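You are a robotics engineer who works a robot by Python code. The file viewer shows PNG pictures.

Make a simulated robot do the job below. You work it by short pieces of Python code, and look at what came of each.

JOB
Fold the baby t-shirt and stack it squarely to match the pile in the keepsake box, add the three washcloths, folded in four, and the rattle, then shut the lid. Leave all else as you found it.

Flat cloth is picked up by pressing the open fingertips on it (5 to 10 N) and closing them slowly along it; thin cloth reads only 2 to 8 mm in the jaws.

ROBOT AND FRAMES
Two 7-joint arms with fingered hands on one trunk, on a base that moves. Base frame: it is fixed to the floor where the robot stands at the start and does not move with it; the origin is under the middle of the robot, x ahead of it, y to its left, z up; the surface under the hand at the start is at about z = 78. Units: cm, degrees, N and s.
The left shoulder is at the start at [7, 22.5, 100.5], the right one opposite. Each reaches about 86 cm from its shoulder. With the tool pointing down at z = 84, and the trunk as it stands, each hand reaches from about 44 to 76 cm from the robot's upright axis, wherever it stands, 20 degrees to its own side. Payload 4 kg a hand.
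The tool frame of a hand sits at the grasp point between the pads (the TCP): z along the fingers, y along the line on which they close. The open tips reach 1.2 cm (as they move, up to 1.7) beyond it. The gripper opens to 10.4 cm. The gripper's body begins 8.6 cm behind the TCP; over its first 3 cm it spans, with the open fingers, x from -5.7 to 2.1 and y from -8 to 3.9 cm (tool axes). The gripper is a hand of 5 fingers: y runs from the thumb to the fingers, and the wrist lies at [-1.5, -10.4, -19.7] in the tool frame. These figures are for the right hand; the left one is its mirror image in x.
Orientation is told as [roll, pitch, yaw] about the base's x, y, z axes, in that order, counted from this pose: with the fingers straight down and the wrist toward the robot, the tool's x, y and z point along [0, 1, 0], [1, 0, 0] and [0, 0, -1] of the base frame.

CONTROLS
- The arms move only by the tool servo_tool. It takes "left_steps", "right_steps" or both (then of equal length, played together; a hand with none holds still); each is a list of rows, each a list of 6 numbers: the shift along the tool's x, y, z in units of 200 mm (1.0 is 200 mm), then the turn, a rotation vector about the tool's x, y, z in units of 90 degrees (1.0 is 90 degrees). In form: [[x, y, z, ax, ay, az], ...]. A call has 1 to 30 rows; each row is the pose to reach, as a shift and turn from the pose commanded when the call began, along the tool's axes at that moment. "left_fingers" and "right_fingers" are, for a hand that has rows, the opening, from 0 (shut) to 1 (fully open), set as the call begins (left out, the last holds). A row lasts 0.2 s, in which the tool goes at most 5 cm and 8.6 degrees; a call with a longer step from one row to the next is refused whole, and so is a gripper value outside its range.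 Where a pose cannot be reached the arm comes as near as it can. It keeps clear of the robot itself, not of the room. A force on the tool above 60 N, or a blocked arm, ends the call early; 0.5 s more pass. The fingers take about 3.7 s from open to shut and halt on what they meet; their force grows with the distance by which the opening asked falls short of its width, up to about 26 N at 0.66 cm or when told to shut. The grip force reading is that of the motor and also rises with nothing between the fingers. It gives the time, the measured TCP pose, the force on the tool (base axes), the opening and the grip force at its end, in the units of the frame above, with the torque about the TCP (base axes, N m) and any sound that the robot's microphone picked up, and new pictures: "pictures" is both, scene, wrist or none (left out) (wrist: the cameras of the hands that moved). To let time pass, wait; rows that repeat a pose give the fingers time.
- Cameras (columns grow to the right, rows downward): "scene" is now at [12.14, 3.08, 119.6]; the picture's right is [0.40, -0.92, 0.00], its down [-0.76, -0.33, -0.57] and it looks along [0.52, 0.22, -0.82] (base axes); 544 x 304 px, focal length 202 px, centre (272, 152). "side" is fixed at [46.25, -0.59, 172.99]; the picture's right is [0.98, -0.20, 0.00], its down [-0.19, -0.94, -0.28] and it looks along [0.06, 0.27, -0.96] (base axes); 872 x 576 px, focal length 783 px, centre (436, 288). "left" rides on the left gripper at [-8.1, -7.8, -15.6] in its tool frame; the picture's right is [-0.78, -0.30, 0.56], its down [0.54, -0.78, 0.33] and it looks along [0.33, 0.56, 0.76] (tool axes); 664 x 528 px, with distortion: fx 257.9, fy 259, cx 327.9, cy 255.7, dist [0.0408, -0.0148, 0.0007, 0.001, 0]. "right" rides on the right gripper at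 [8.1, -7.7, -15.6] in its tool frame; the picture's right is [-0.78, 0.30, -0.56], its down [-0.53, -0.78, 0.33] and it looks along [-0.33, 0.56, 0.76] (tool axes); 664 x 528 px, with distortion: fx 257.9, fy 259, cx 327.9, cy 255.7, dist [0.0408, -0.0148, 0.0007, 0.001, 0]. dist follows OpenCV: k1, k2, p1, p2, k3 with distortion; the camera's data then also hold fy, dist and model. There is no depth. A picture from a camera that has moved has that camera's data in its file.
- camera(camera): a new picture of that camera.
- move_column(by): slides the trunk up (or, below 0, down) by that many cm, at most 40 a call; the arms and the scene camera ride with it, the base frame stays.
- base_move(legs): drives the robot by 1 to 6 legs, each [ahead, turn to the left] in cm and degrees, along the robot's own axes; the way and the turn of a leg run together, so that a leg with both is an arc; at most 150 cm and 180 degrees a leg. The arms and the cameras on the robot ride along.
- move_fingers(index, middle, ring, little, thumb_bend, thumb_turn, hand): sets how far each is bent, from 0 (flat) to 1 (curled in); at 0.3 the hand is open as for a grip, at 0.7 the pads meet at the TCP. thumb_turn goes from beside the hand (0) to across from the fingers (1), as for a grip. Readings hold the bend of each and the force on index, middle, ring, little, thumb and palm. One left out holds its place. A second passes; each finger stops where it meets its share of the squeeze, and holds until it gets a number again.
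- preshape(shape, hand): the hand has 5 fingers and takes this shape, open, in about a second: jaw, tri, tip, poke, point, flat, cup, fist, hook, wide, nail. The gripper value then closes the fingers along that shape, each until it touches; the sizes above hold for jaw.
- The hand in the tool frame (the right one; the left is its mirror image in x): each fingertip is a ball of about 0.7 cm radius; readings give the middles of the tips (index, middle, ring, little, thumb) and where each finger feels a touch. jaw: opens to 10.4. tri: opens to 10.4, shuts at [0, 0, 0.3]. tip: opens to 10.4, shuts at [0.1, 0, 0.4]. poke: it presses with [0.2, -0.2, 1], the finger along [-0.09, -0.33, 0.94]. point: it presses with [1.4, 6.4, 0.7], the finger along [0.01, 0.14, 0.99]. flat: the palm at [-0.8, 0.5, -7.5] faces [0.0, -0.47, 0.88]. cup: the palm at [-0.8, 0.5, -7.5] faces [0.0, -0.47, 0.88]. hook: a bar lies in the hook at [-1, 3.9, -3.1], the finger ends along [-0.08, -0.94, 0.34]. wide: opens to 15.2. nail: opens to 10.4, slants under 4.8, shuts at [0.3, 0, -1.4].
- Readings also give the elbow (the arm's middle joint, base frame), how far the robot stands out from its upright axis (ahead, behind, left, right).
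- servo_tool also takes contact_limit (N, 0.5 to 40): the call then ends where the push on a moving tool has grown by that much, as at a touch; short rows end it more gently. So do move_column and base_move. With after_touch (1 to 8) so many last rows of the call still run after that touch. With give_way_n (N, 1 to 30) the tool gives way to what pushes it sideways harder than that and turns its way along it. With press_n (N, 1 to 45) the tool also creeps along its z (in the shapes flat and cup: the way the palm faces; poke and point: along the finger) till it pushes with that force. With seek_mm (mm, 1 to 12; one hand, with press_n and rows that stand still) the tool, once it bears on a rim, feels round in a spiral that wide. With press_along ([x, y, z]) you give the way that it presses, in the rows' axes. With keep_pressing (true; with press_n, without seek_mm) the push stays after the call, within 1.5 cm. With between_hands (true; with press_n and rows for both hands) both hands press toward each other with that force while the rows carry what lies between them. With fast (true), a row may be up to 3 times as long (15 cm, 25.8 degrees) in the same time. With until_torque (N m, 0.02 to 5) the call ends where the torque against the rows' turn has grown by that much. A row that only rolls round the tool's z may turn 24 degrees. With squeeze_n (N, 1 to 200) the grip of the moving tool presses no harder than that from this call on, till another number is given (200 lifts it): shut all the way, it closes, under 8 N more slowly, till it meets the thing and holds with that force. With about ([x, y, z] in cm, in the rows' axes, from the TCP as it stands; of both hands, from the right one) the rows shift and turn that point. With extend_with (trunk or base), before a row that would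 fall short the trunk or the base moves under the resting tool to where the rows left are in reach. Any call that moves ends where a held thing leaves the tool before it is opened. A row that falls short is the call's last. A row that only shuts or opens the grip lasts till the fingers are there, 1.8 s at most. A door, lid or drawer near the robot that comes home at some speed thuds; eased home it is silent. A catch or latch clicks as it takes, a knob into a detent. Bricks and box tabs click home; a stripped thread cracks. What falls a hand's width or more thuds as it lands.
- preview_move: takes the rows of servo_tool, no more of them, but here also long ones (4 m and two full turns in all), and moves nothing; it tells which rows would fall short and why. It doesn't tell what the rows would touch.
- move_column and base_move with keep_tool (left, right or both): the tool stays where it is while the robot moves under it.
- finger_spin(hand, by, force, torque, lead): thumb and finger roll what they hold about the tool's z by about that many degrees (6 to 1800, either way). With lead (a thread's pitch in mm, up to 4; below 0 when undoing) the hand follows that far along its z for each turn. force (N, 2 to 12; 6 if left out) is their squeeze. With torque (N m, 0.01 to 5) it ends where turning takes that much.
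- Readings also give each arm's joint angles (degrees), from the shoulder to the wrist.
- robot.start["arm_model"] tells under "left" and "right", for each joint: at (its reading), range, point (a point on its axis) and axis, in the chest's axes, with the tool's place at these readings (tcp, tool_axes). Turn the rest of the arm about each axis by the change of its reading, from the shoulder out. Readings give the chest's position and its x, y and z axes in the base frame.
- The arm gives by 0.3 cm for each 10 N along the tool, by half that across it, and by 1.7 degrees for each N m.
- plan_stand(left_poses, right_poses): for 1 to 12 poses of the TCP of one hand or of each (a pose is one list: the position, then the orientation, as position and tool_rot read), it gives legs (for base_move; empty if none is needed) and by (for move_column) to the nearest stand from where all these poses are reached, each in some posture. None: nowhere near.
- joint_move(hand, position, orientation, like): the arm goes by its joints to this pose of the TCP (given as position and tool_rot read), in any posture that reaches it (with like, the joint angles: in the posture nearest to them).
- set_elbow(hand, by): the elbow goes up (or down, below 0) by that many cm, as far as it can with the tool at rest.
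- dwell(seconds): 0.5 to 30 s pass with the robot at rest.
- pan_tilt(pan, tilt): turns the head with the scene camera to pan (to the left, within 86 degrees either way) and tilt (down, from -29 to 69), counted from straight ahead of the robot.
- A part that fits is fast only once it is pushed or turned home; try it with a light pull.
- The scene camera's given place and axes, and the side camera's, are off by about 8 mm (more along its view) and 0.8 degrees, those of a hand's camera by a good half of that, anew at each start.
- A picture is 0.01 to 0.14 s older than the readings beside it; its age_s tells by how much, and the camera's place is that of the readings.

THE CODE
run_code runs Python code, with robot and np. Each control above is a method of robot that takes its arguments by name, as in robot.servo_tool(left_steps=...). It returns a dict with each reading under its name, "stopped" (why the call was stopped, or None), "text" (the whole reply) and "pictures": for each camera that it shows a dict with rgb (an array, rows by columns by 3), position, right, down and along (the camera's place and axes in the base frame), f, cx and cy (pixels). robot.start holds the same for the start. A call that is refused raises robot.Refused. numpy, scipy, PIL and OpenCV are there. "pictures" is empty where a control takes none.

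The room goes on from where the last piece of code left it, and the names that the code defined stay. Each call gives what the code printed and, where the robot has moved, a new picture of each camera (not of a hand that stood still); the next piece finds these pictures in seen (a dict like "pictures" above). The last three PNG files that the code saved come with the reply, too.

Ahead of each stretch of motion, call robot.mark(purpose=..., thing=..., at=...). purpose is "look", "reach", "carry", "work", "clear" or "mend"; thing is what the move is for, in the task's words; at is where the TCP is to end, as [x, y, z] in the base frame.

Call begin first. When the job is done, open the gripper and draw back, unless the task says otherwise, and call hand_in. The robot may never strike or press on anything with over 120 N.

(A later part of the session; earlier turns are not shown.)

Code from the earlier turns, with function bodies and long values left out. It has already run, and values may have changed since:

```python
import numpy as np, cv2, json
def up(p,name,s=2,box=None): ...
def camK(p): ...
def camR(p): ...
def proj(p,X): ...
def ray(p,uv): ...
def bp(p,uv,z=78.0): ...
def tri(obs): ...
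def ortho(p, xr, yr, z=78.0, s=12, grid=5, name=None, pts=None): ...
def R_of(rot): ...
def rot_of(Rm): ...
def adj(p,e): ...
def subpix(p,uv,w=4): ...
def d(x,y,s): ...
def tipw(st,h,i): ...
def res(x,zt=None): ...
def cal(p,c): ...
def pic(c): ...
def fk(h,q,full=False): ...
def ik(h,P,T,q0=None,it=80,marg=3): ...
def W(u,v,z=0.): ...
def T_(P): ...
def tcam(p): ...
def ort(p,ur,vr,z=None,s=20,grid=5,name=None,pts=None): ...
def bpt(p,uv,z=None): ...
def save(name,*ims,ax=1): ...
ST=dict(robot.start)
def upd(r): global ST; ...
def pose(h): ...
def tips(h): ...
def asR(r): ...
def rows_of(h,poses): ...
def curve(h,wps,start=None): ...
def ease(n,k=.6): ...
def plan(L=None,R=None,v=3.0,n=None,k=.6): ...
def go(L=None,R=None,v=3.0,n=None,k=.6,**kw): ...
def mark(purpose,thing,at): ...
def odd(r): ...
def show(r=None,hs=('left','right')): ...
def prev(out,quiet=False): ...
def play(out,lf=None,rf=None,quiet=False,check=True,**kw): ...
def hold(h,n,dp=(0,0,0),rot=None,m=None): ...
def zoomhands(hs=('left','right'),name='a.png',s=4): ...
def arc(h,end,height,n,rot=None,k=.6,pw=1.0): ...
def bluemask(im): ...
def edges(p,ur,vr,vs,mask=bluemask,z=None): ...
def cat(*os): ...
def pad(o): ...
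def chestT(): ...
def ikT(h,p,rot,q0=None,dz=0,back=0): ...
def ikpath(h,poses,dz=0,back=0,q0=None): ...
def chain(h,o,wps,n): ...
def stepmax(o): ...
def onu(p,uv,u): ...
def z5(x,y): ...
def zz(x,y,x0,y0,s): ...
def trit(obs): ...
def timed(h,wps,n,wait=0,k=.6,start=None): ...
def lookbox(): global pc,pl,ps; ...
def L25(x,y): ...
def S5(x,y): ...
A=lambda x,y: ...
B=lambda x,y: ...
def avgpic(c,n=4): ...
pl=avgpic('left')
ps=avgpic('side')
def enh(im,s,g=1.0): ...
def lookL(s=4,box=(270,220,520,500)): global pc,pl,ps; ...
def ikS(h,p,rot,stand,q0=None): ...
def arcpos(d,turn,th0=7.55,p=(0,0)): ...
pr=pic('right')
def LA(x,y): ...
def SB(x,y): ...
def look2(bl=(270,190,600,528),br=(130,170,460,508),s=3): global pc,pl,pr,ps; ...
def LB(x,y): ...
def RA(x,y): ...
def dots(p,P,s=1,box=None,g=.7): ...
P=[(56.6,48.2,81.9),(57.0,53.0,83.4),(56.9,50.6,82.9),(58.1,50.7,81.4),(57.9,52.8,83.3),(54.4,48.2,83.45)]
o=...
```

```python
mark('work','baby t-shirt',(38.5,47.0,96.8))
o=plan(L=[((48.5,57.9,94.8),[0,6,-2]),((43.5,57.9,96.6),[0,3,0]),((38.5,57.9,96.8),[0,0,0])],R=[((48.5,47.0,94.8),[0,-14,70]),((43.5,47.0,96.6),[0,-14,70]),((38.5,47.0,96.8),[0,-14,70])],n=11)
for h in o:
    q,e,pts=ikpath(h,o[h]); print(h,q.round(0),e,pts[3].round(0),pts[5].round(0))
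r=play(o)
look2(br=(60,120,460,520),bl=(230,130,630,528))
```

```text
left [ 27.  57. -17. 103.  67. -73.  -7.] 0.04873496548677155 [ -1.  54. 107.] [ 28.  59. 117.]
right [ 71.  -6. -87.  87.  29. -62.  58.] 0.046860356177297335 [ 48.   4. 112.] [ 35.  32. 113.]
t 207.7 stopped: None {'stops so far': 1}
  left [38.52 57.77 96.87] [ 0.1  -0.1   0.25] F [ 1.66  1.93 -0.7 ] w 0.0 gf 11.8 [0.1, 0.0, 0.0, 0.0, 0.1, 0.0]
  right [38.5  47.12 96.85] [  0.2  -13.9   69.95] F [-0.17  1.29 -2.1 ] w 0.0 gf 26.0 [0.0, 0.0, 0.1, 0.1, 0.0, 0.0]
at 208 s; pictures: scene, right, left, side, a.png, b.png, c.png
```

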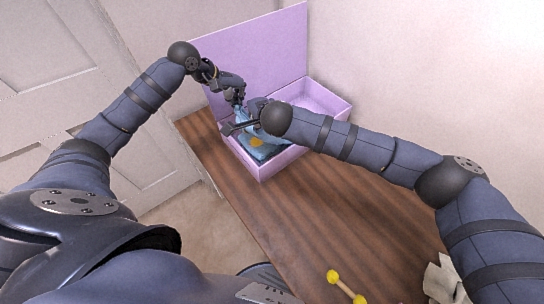

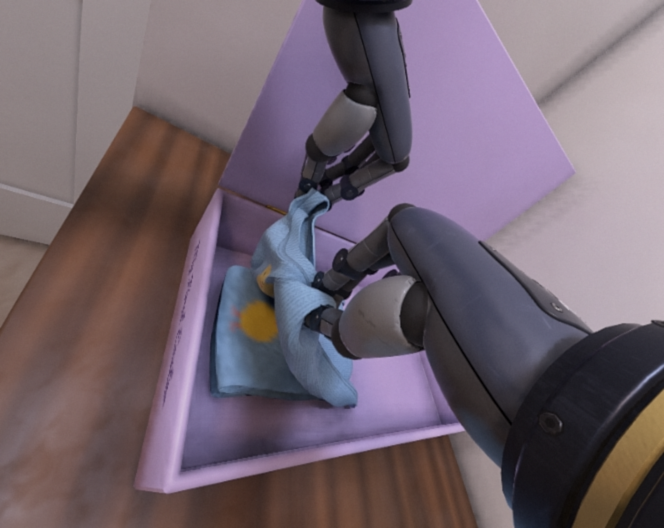

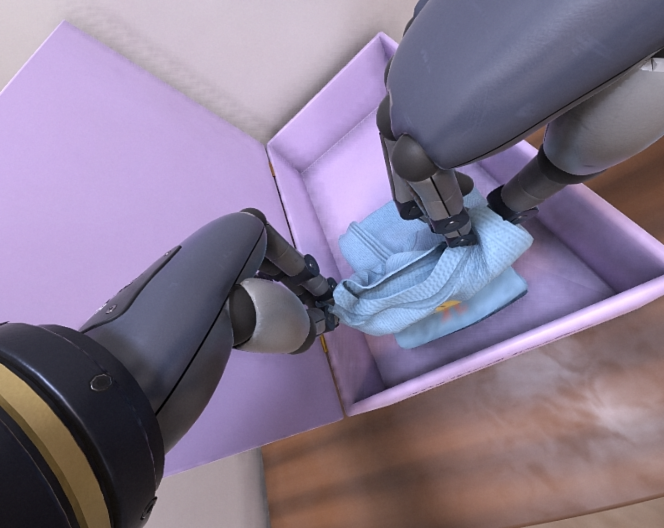

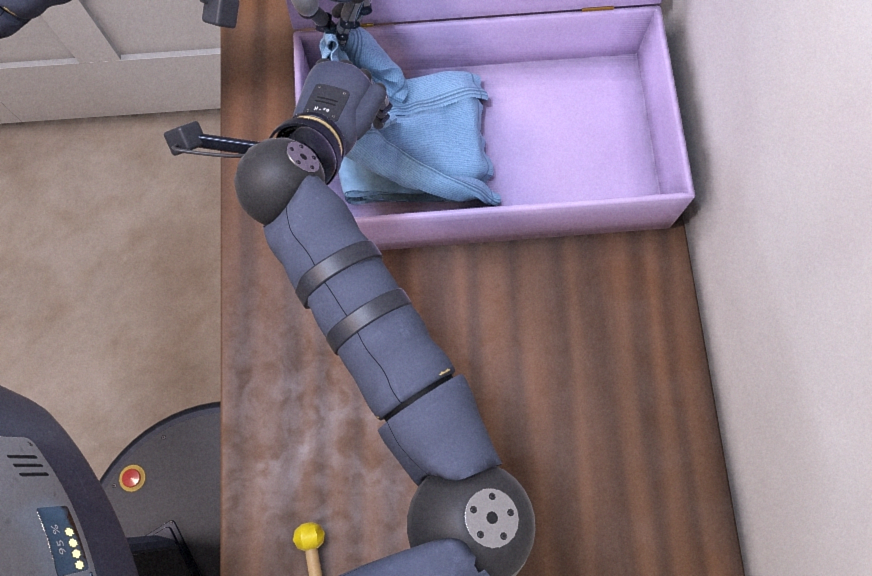

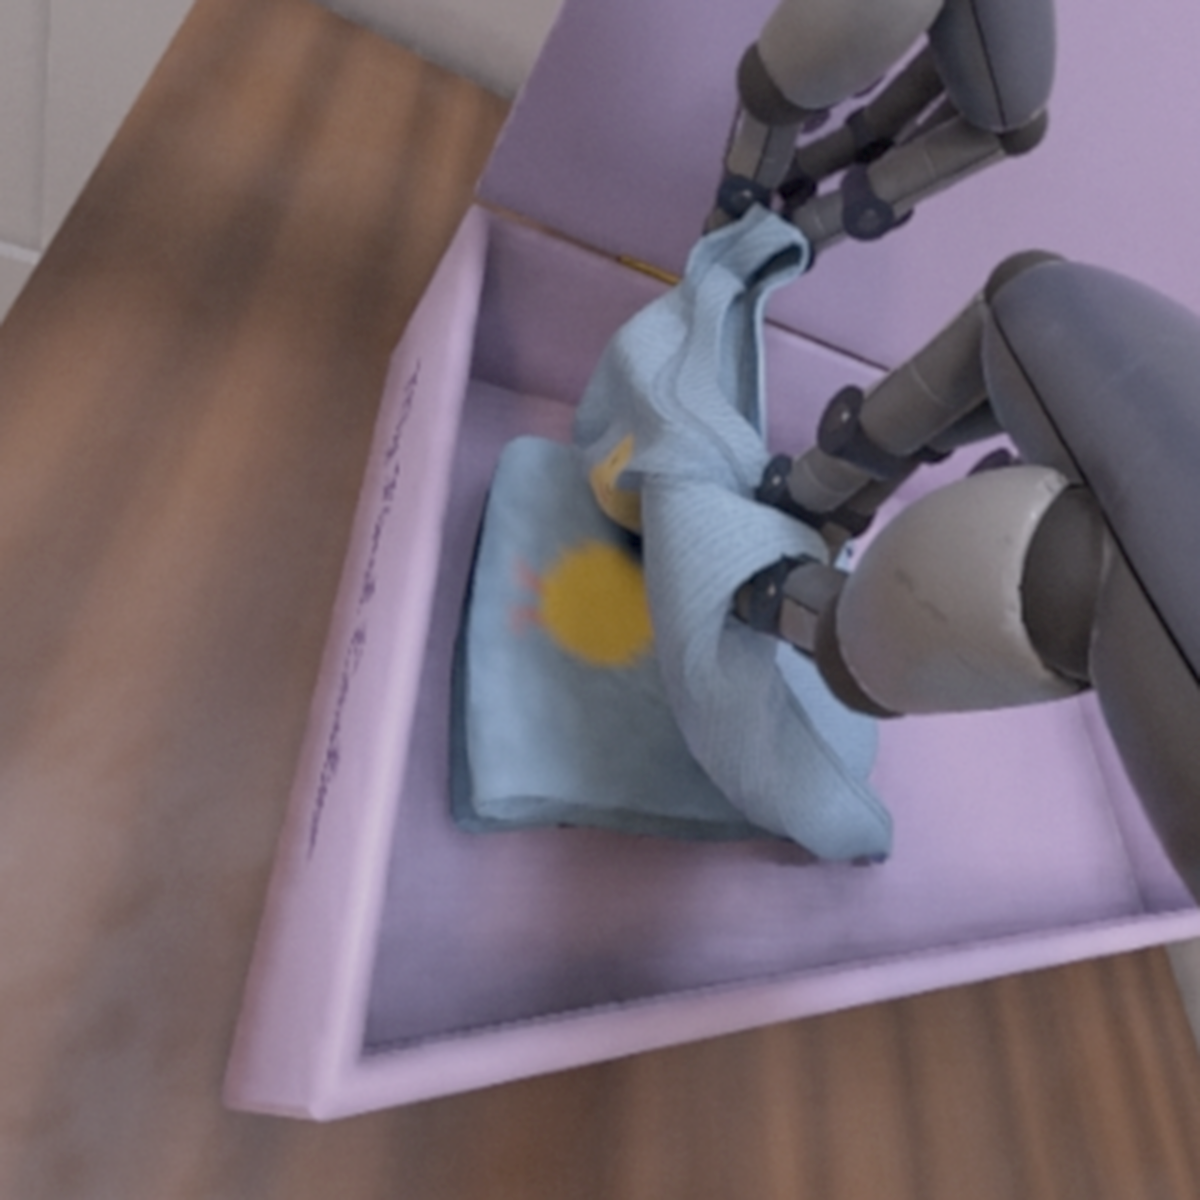

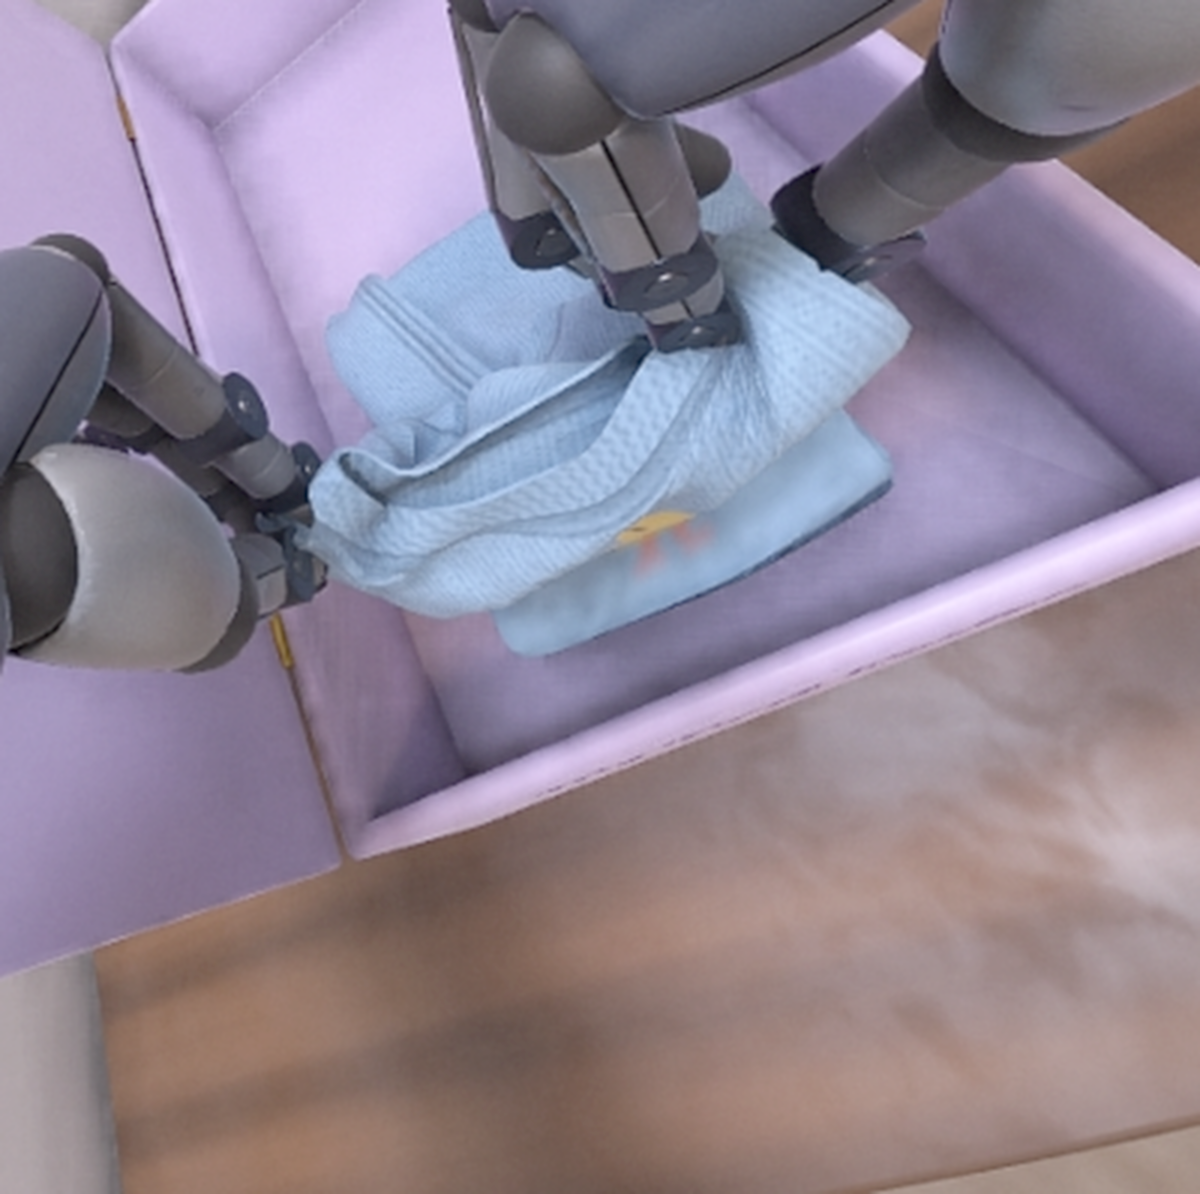

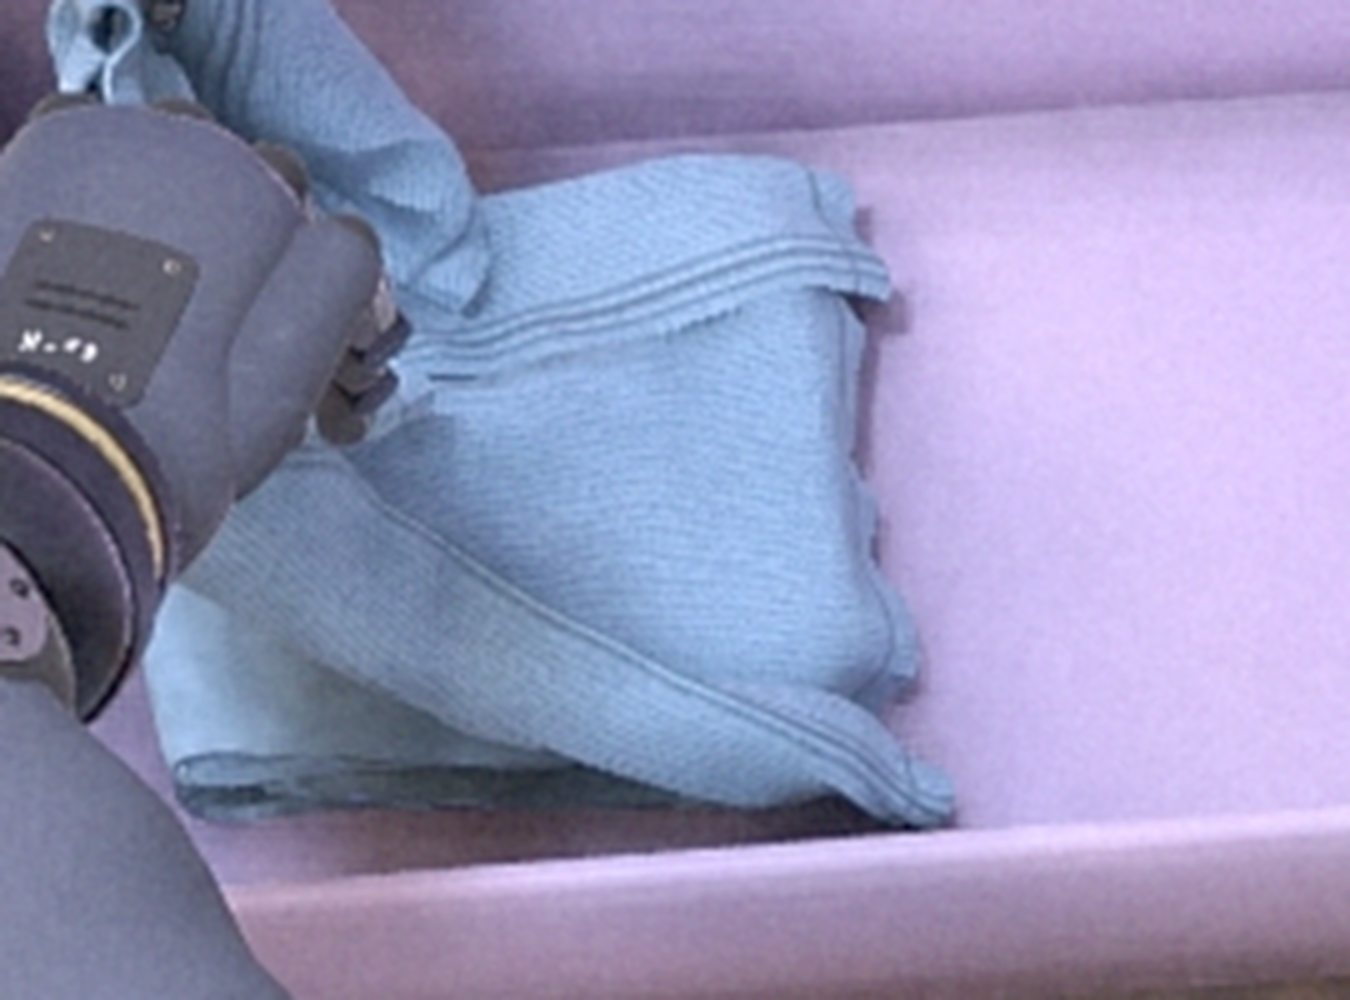

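```python
ort(ps,(32,62),(38,66),z=82.0,s=36,name='a.png')
def SC(x,y): return (ps,zz(x,y,310,40,5))
def RA(x,y): return (pr,zz(x,y,60,120,3))
def LB(x,y): return (pl,zz(x,y,230,130,3))
for nm,obs in [('hemtip',[SC(950,800),RA(888,850)]),('outer low',[SC(770,805),RA(825,858)]),('lflap tip',[SC(885,275),LB(370,280)]),('l corner',[SC(835,180),LB(328,325)]),('pile corner',[SC(185,765),RA(478,805)])]:
    print(nm,trit(obs))
save('b.png',enh(pr['rgb'][290:430,200:400],7,0.6))
```

```text
hemtip (array([56.43, 43.05, 80.05]), [[-0.6, 2.4], [0.7, -2.4]])
outer low (array([51.76, 42.81, 81.09]), [[-0.8, 2.7], [1.0, -3.0]])
lflap tip (array([56.12, 57.69, 81.17]), [[-0.2, 0.7], [-0.6, -0.0]])
l corner (array([55.1 , 60.63, 81.31]), [[0.0, -0.1], [0.1, -0.0]])
pile corner (array([37.1 , 44.89, 81.45]), [[-1.1, 2.5], [2.5, -3.5]])
at 208 s; pictures: a.png, b.png
```

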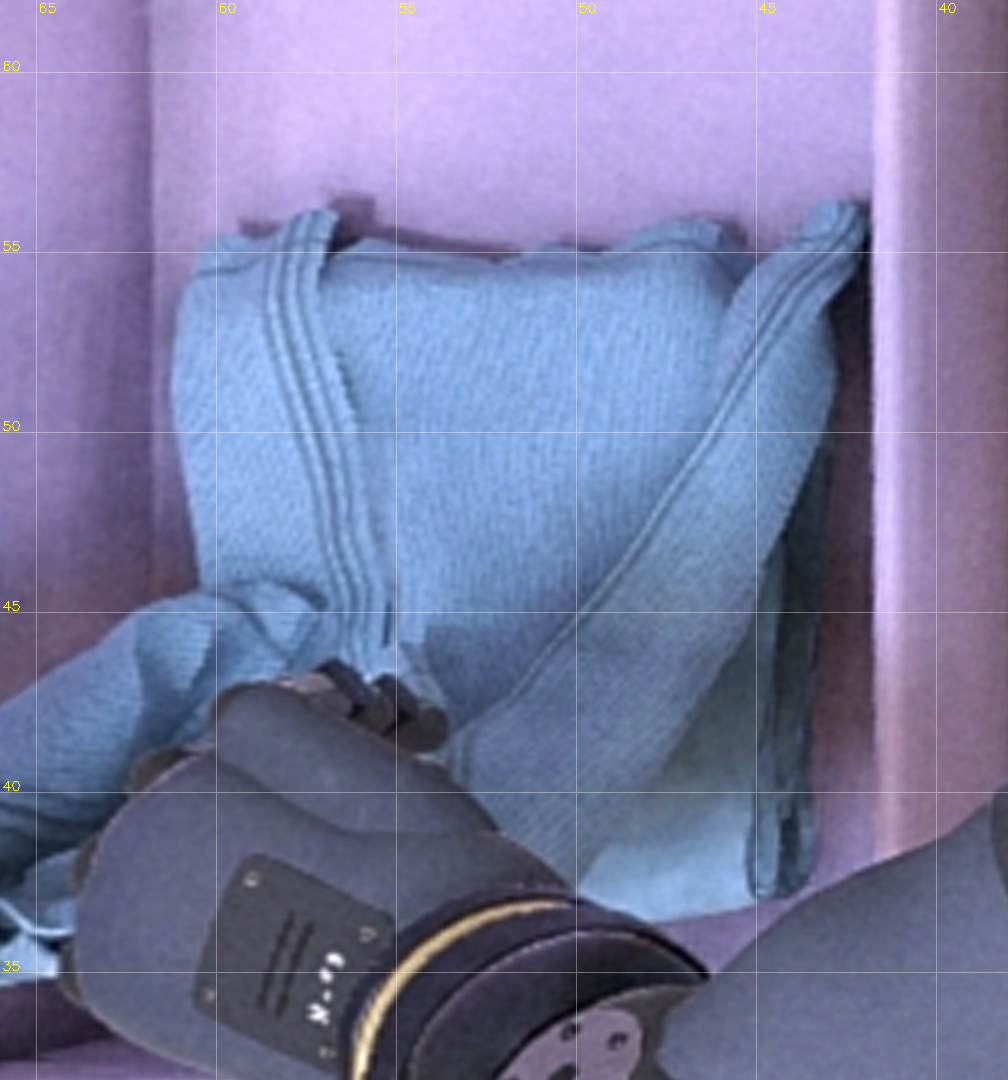

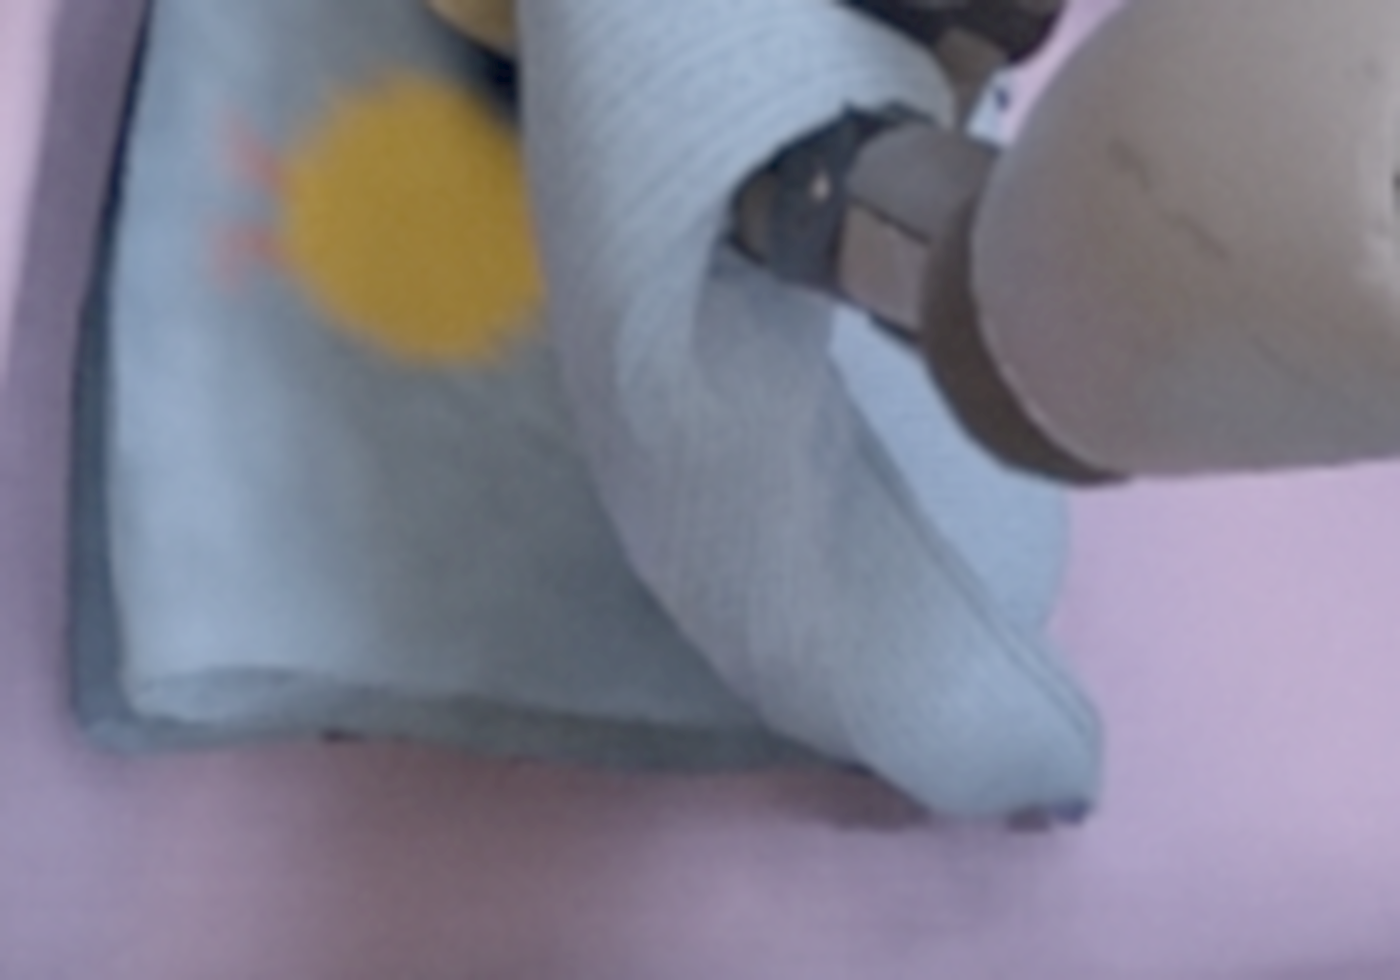

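```python
mark('work','baby t-shirt',(32.5,47.4,96.0))
o=plan(L=[((32.5,58.3,96.0),[0,0,0])],R=[((32.5,47.5,96.0),[0,-14,70])],n=7)
r=play(o)
look2(br=(60,120,460,520),bl=(230,130,630,528))
ort(ps,(32,62),(38,66),z=82.0,s=36,name='b.png')
```

```text
t 209.7 stopped: None {'stops so far': 1}
  left [32.51 58.26 95.94] [ 0.1  -0.2   0.25] F [ 0.48  1.68 -0.3 ] w 0.0 gf 11.7 [0.1, 0.0, 0.0, 0.0, 0.1, 0.1]
  right [32.44 47.45 96.03] [  0.2  -13.9   69.95] F [ 1.19  1.67 -1.6 ] w 0.0 gf 26.4 [0.0, 0.0, 0.0, 0.0, 0.1, 0.0]
at 210 s; pictures: scene, right, left, side, a.png, c.png, b.png
```

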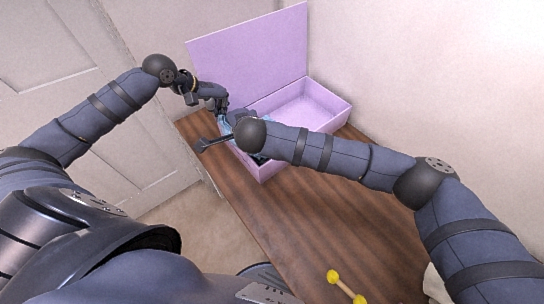

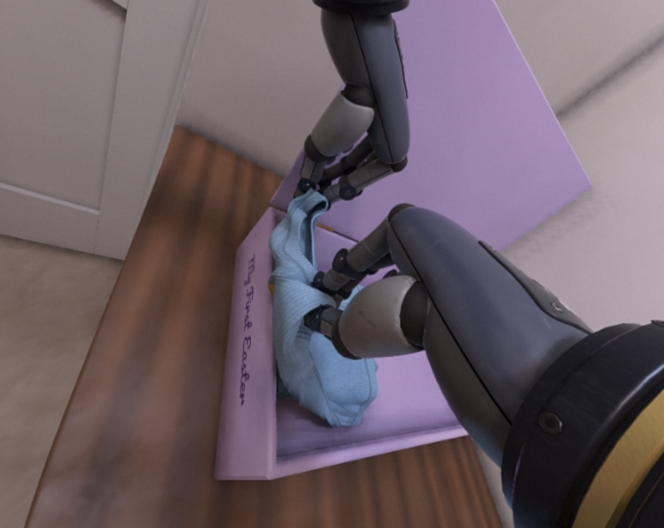

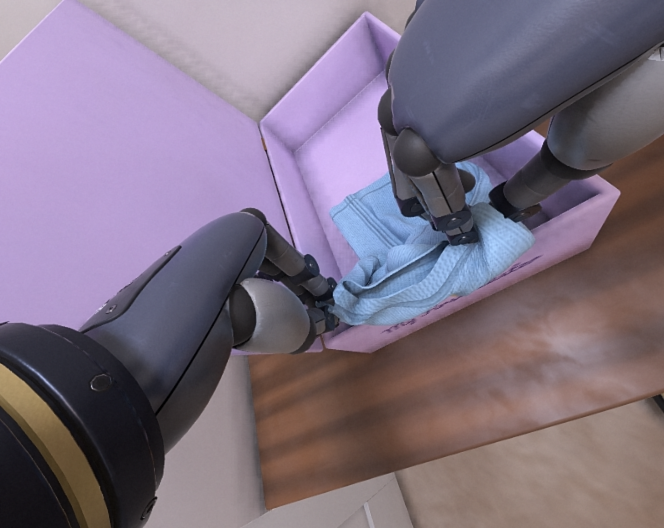

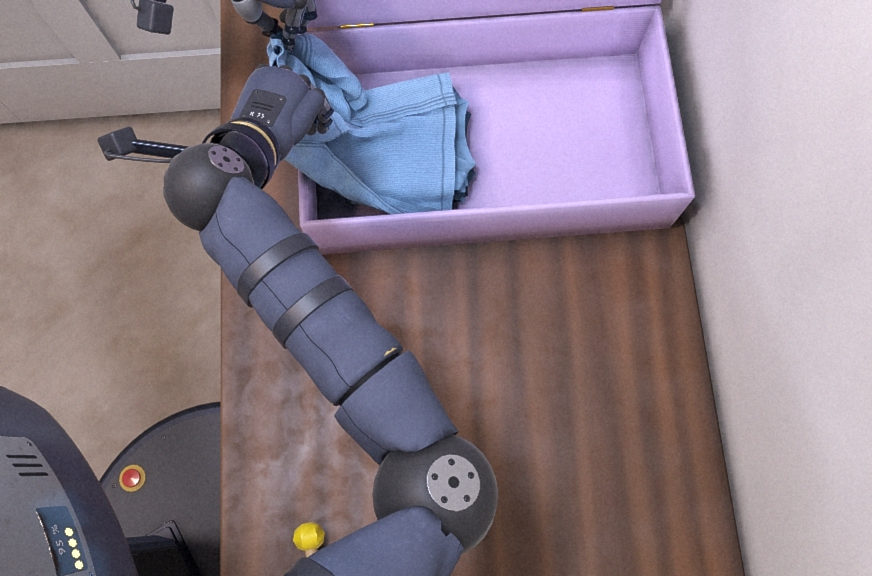

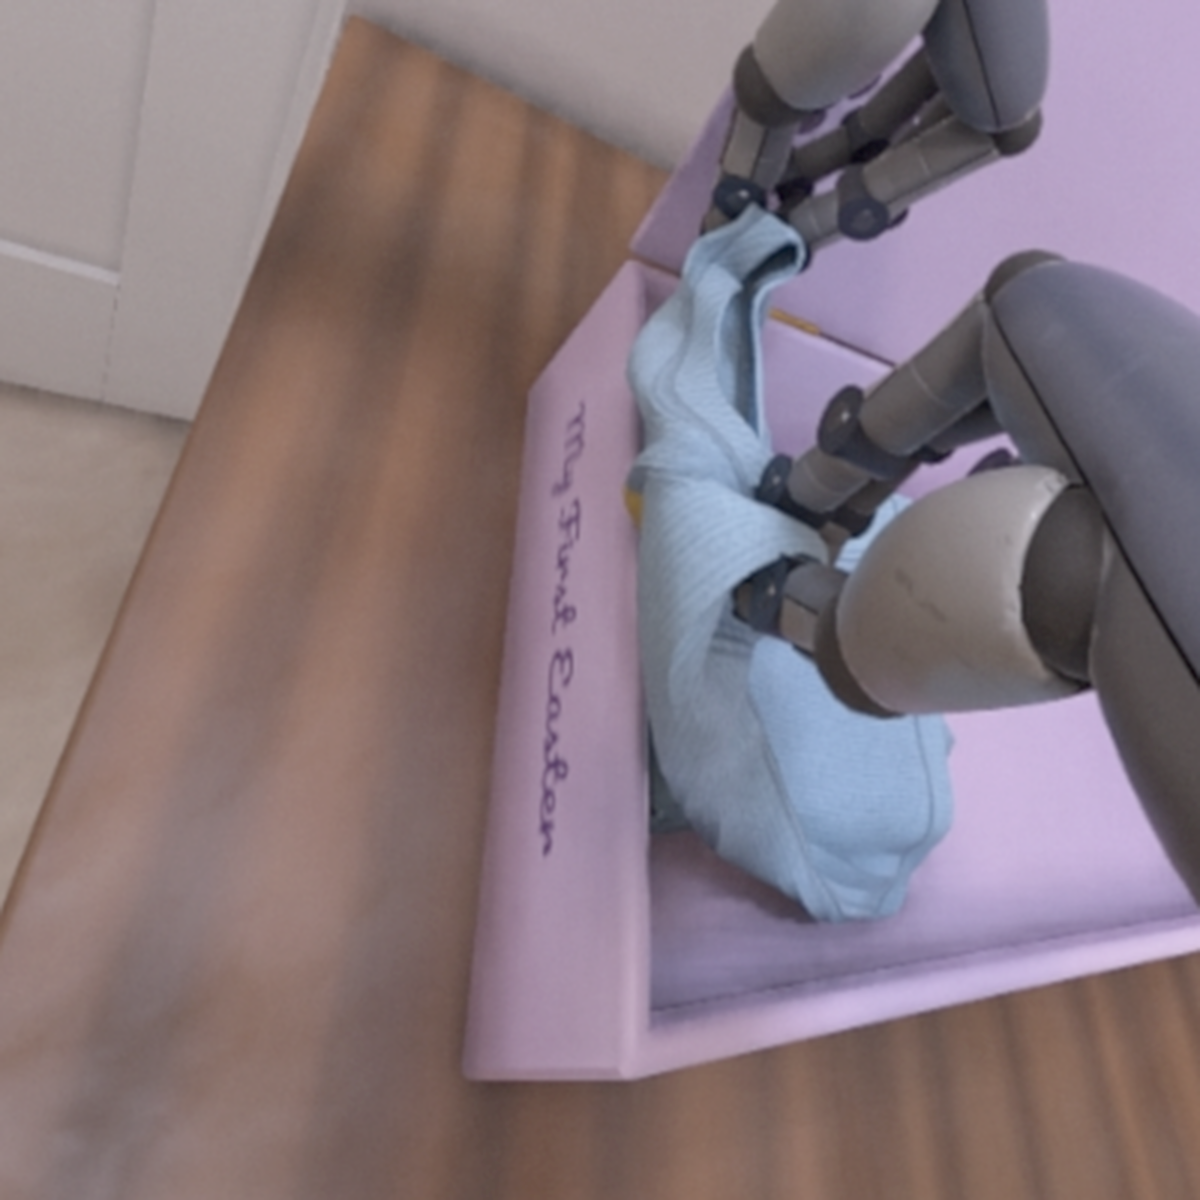

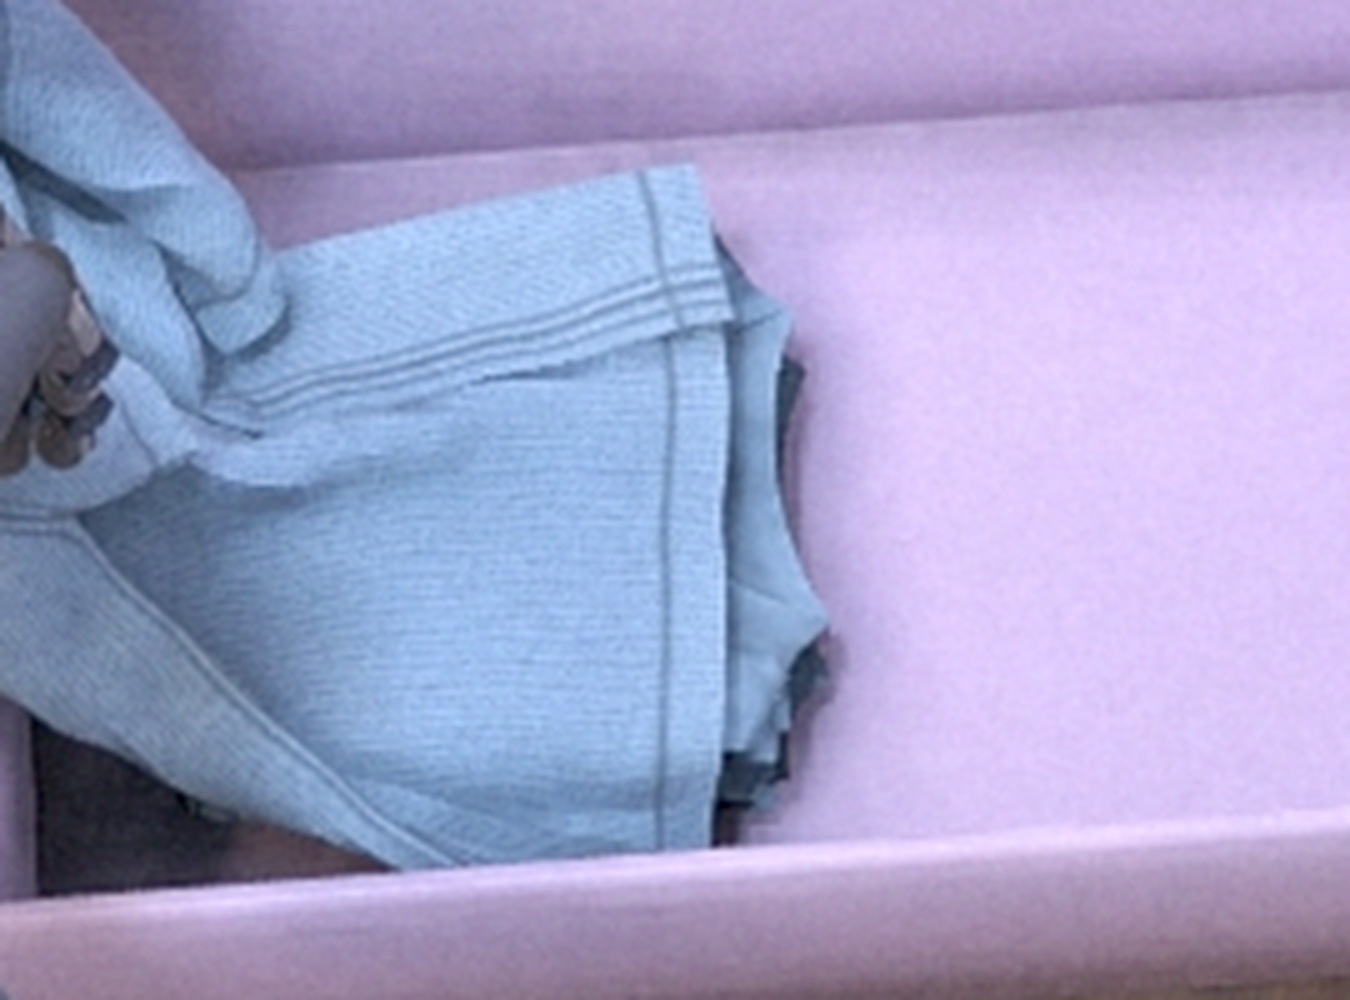

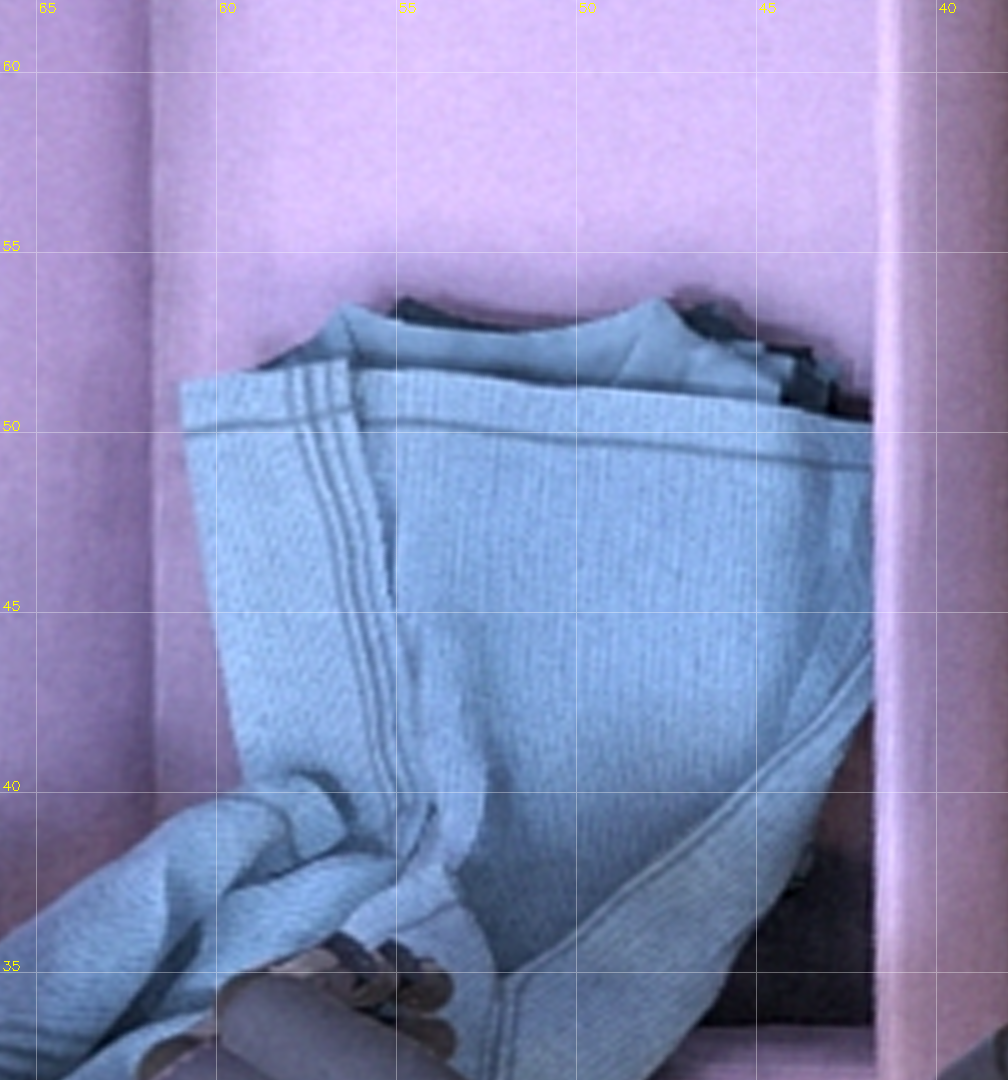

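```python
WL=[((37.5,58.0,102.0),[0,-7,0]),((44.0,57.8,108.0),[0,-15,0]),((48.0,57.8,111.0),[0,-20,0])]
WR=[((38.0,47.5,103.5),[0,-18,68]),((45.0,47.7,111.0),[0,-22,66]),((49.2,47.9,115.0),[0,-25,64])]
o=plan(L=WL,R=WR,n=13)
for h in o:
    q,e,pts=ikpath(h,o[h]); print(h,q.round(0),e,pts[3].round(0),pts[5].round(0))
print([round(float(np.linalg.norm(a[0]-b[0])),1) for a,b in zip(o['left'],o['right'])])
prev(o)
```

```text
left [ 45.  49. -17.  99.  68. -69.  -5.] 0.04725218454156009 [  6.  55. 109.] [ 31.  59. 126.]
right [ 85.  -0. -74.  84.  37. -63.  52.] 0.047859290275501475 [ 52.   3. 120.] [ 43.  31. 128.]
[10.8, 10.7, 10.7, 10.6, 10.6, 10.6, 10.5, 10.5, 10.6, 10.6, 10.7, 10.7, 10.7]
every row is in reach
at 210 s; pictures: scene, side
```

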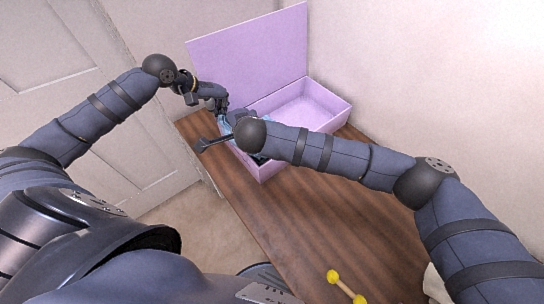

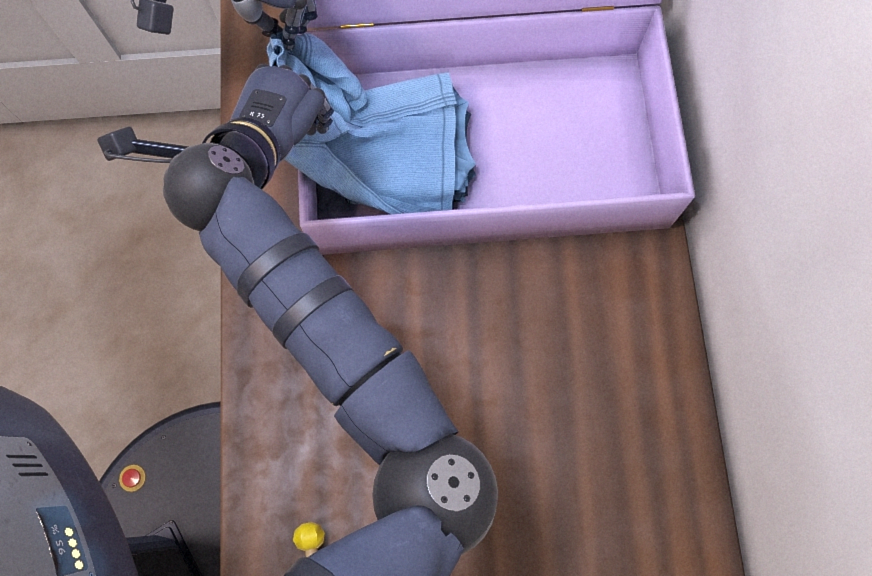

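```python
mark('mend','baby t-shirt',(45.0,47.7,111.5))
WL=[((37.5,58.0,102.0),[0,-7,0]),((44.0,57.8,107.5),[0,-15,0])]
WR=[((38.0,47.6,104.0),[0,-18,68]),((45.0,47.9,111.5),[0,-22,66])]
r=go(L=WL,R=WR,n=11)
look2(br=(100,130,460,490),bl=(230,130,590,490))
```

```text
t 213.1 stopped: None {'stops so far': 1}
  left [ 44.02  57.79 107.47] [ -0.2  -14.9   -0.15] F [-0.22  2.39  0.5 ] w 0.0 gf 12.1 [0.0, 0.1, 0.1, 0.0, 0.0, 0.0]
  right [ 44.97  47.84 111.45] [ -0.2  -22.2   66.15] F [-0.61  0.83 -1.9 ] w 0.0 gf 25.6 [0.1, 0.0, 0.0, 0.0, 0.0, 0.0]
at 214 s; pictures: scene, right, left, side, a.png, b.png, c.png
```

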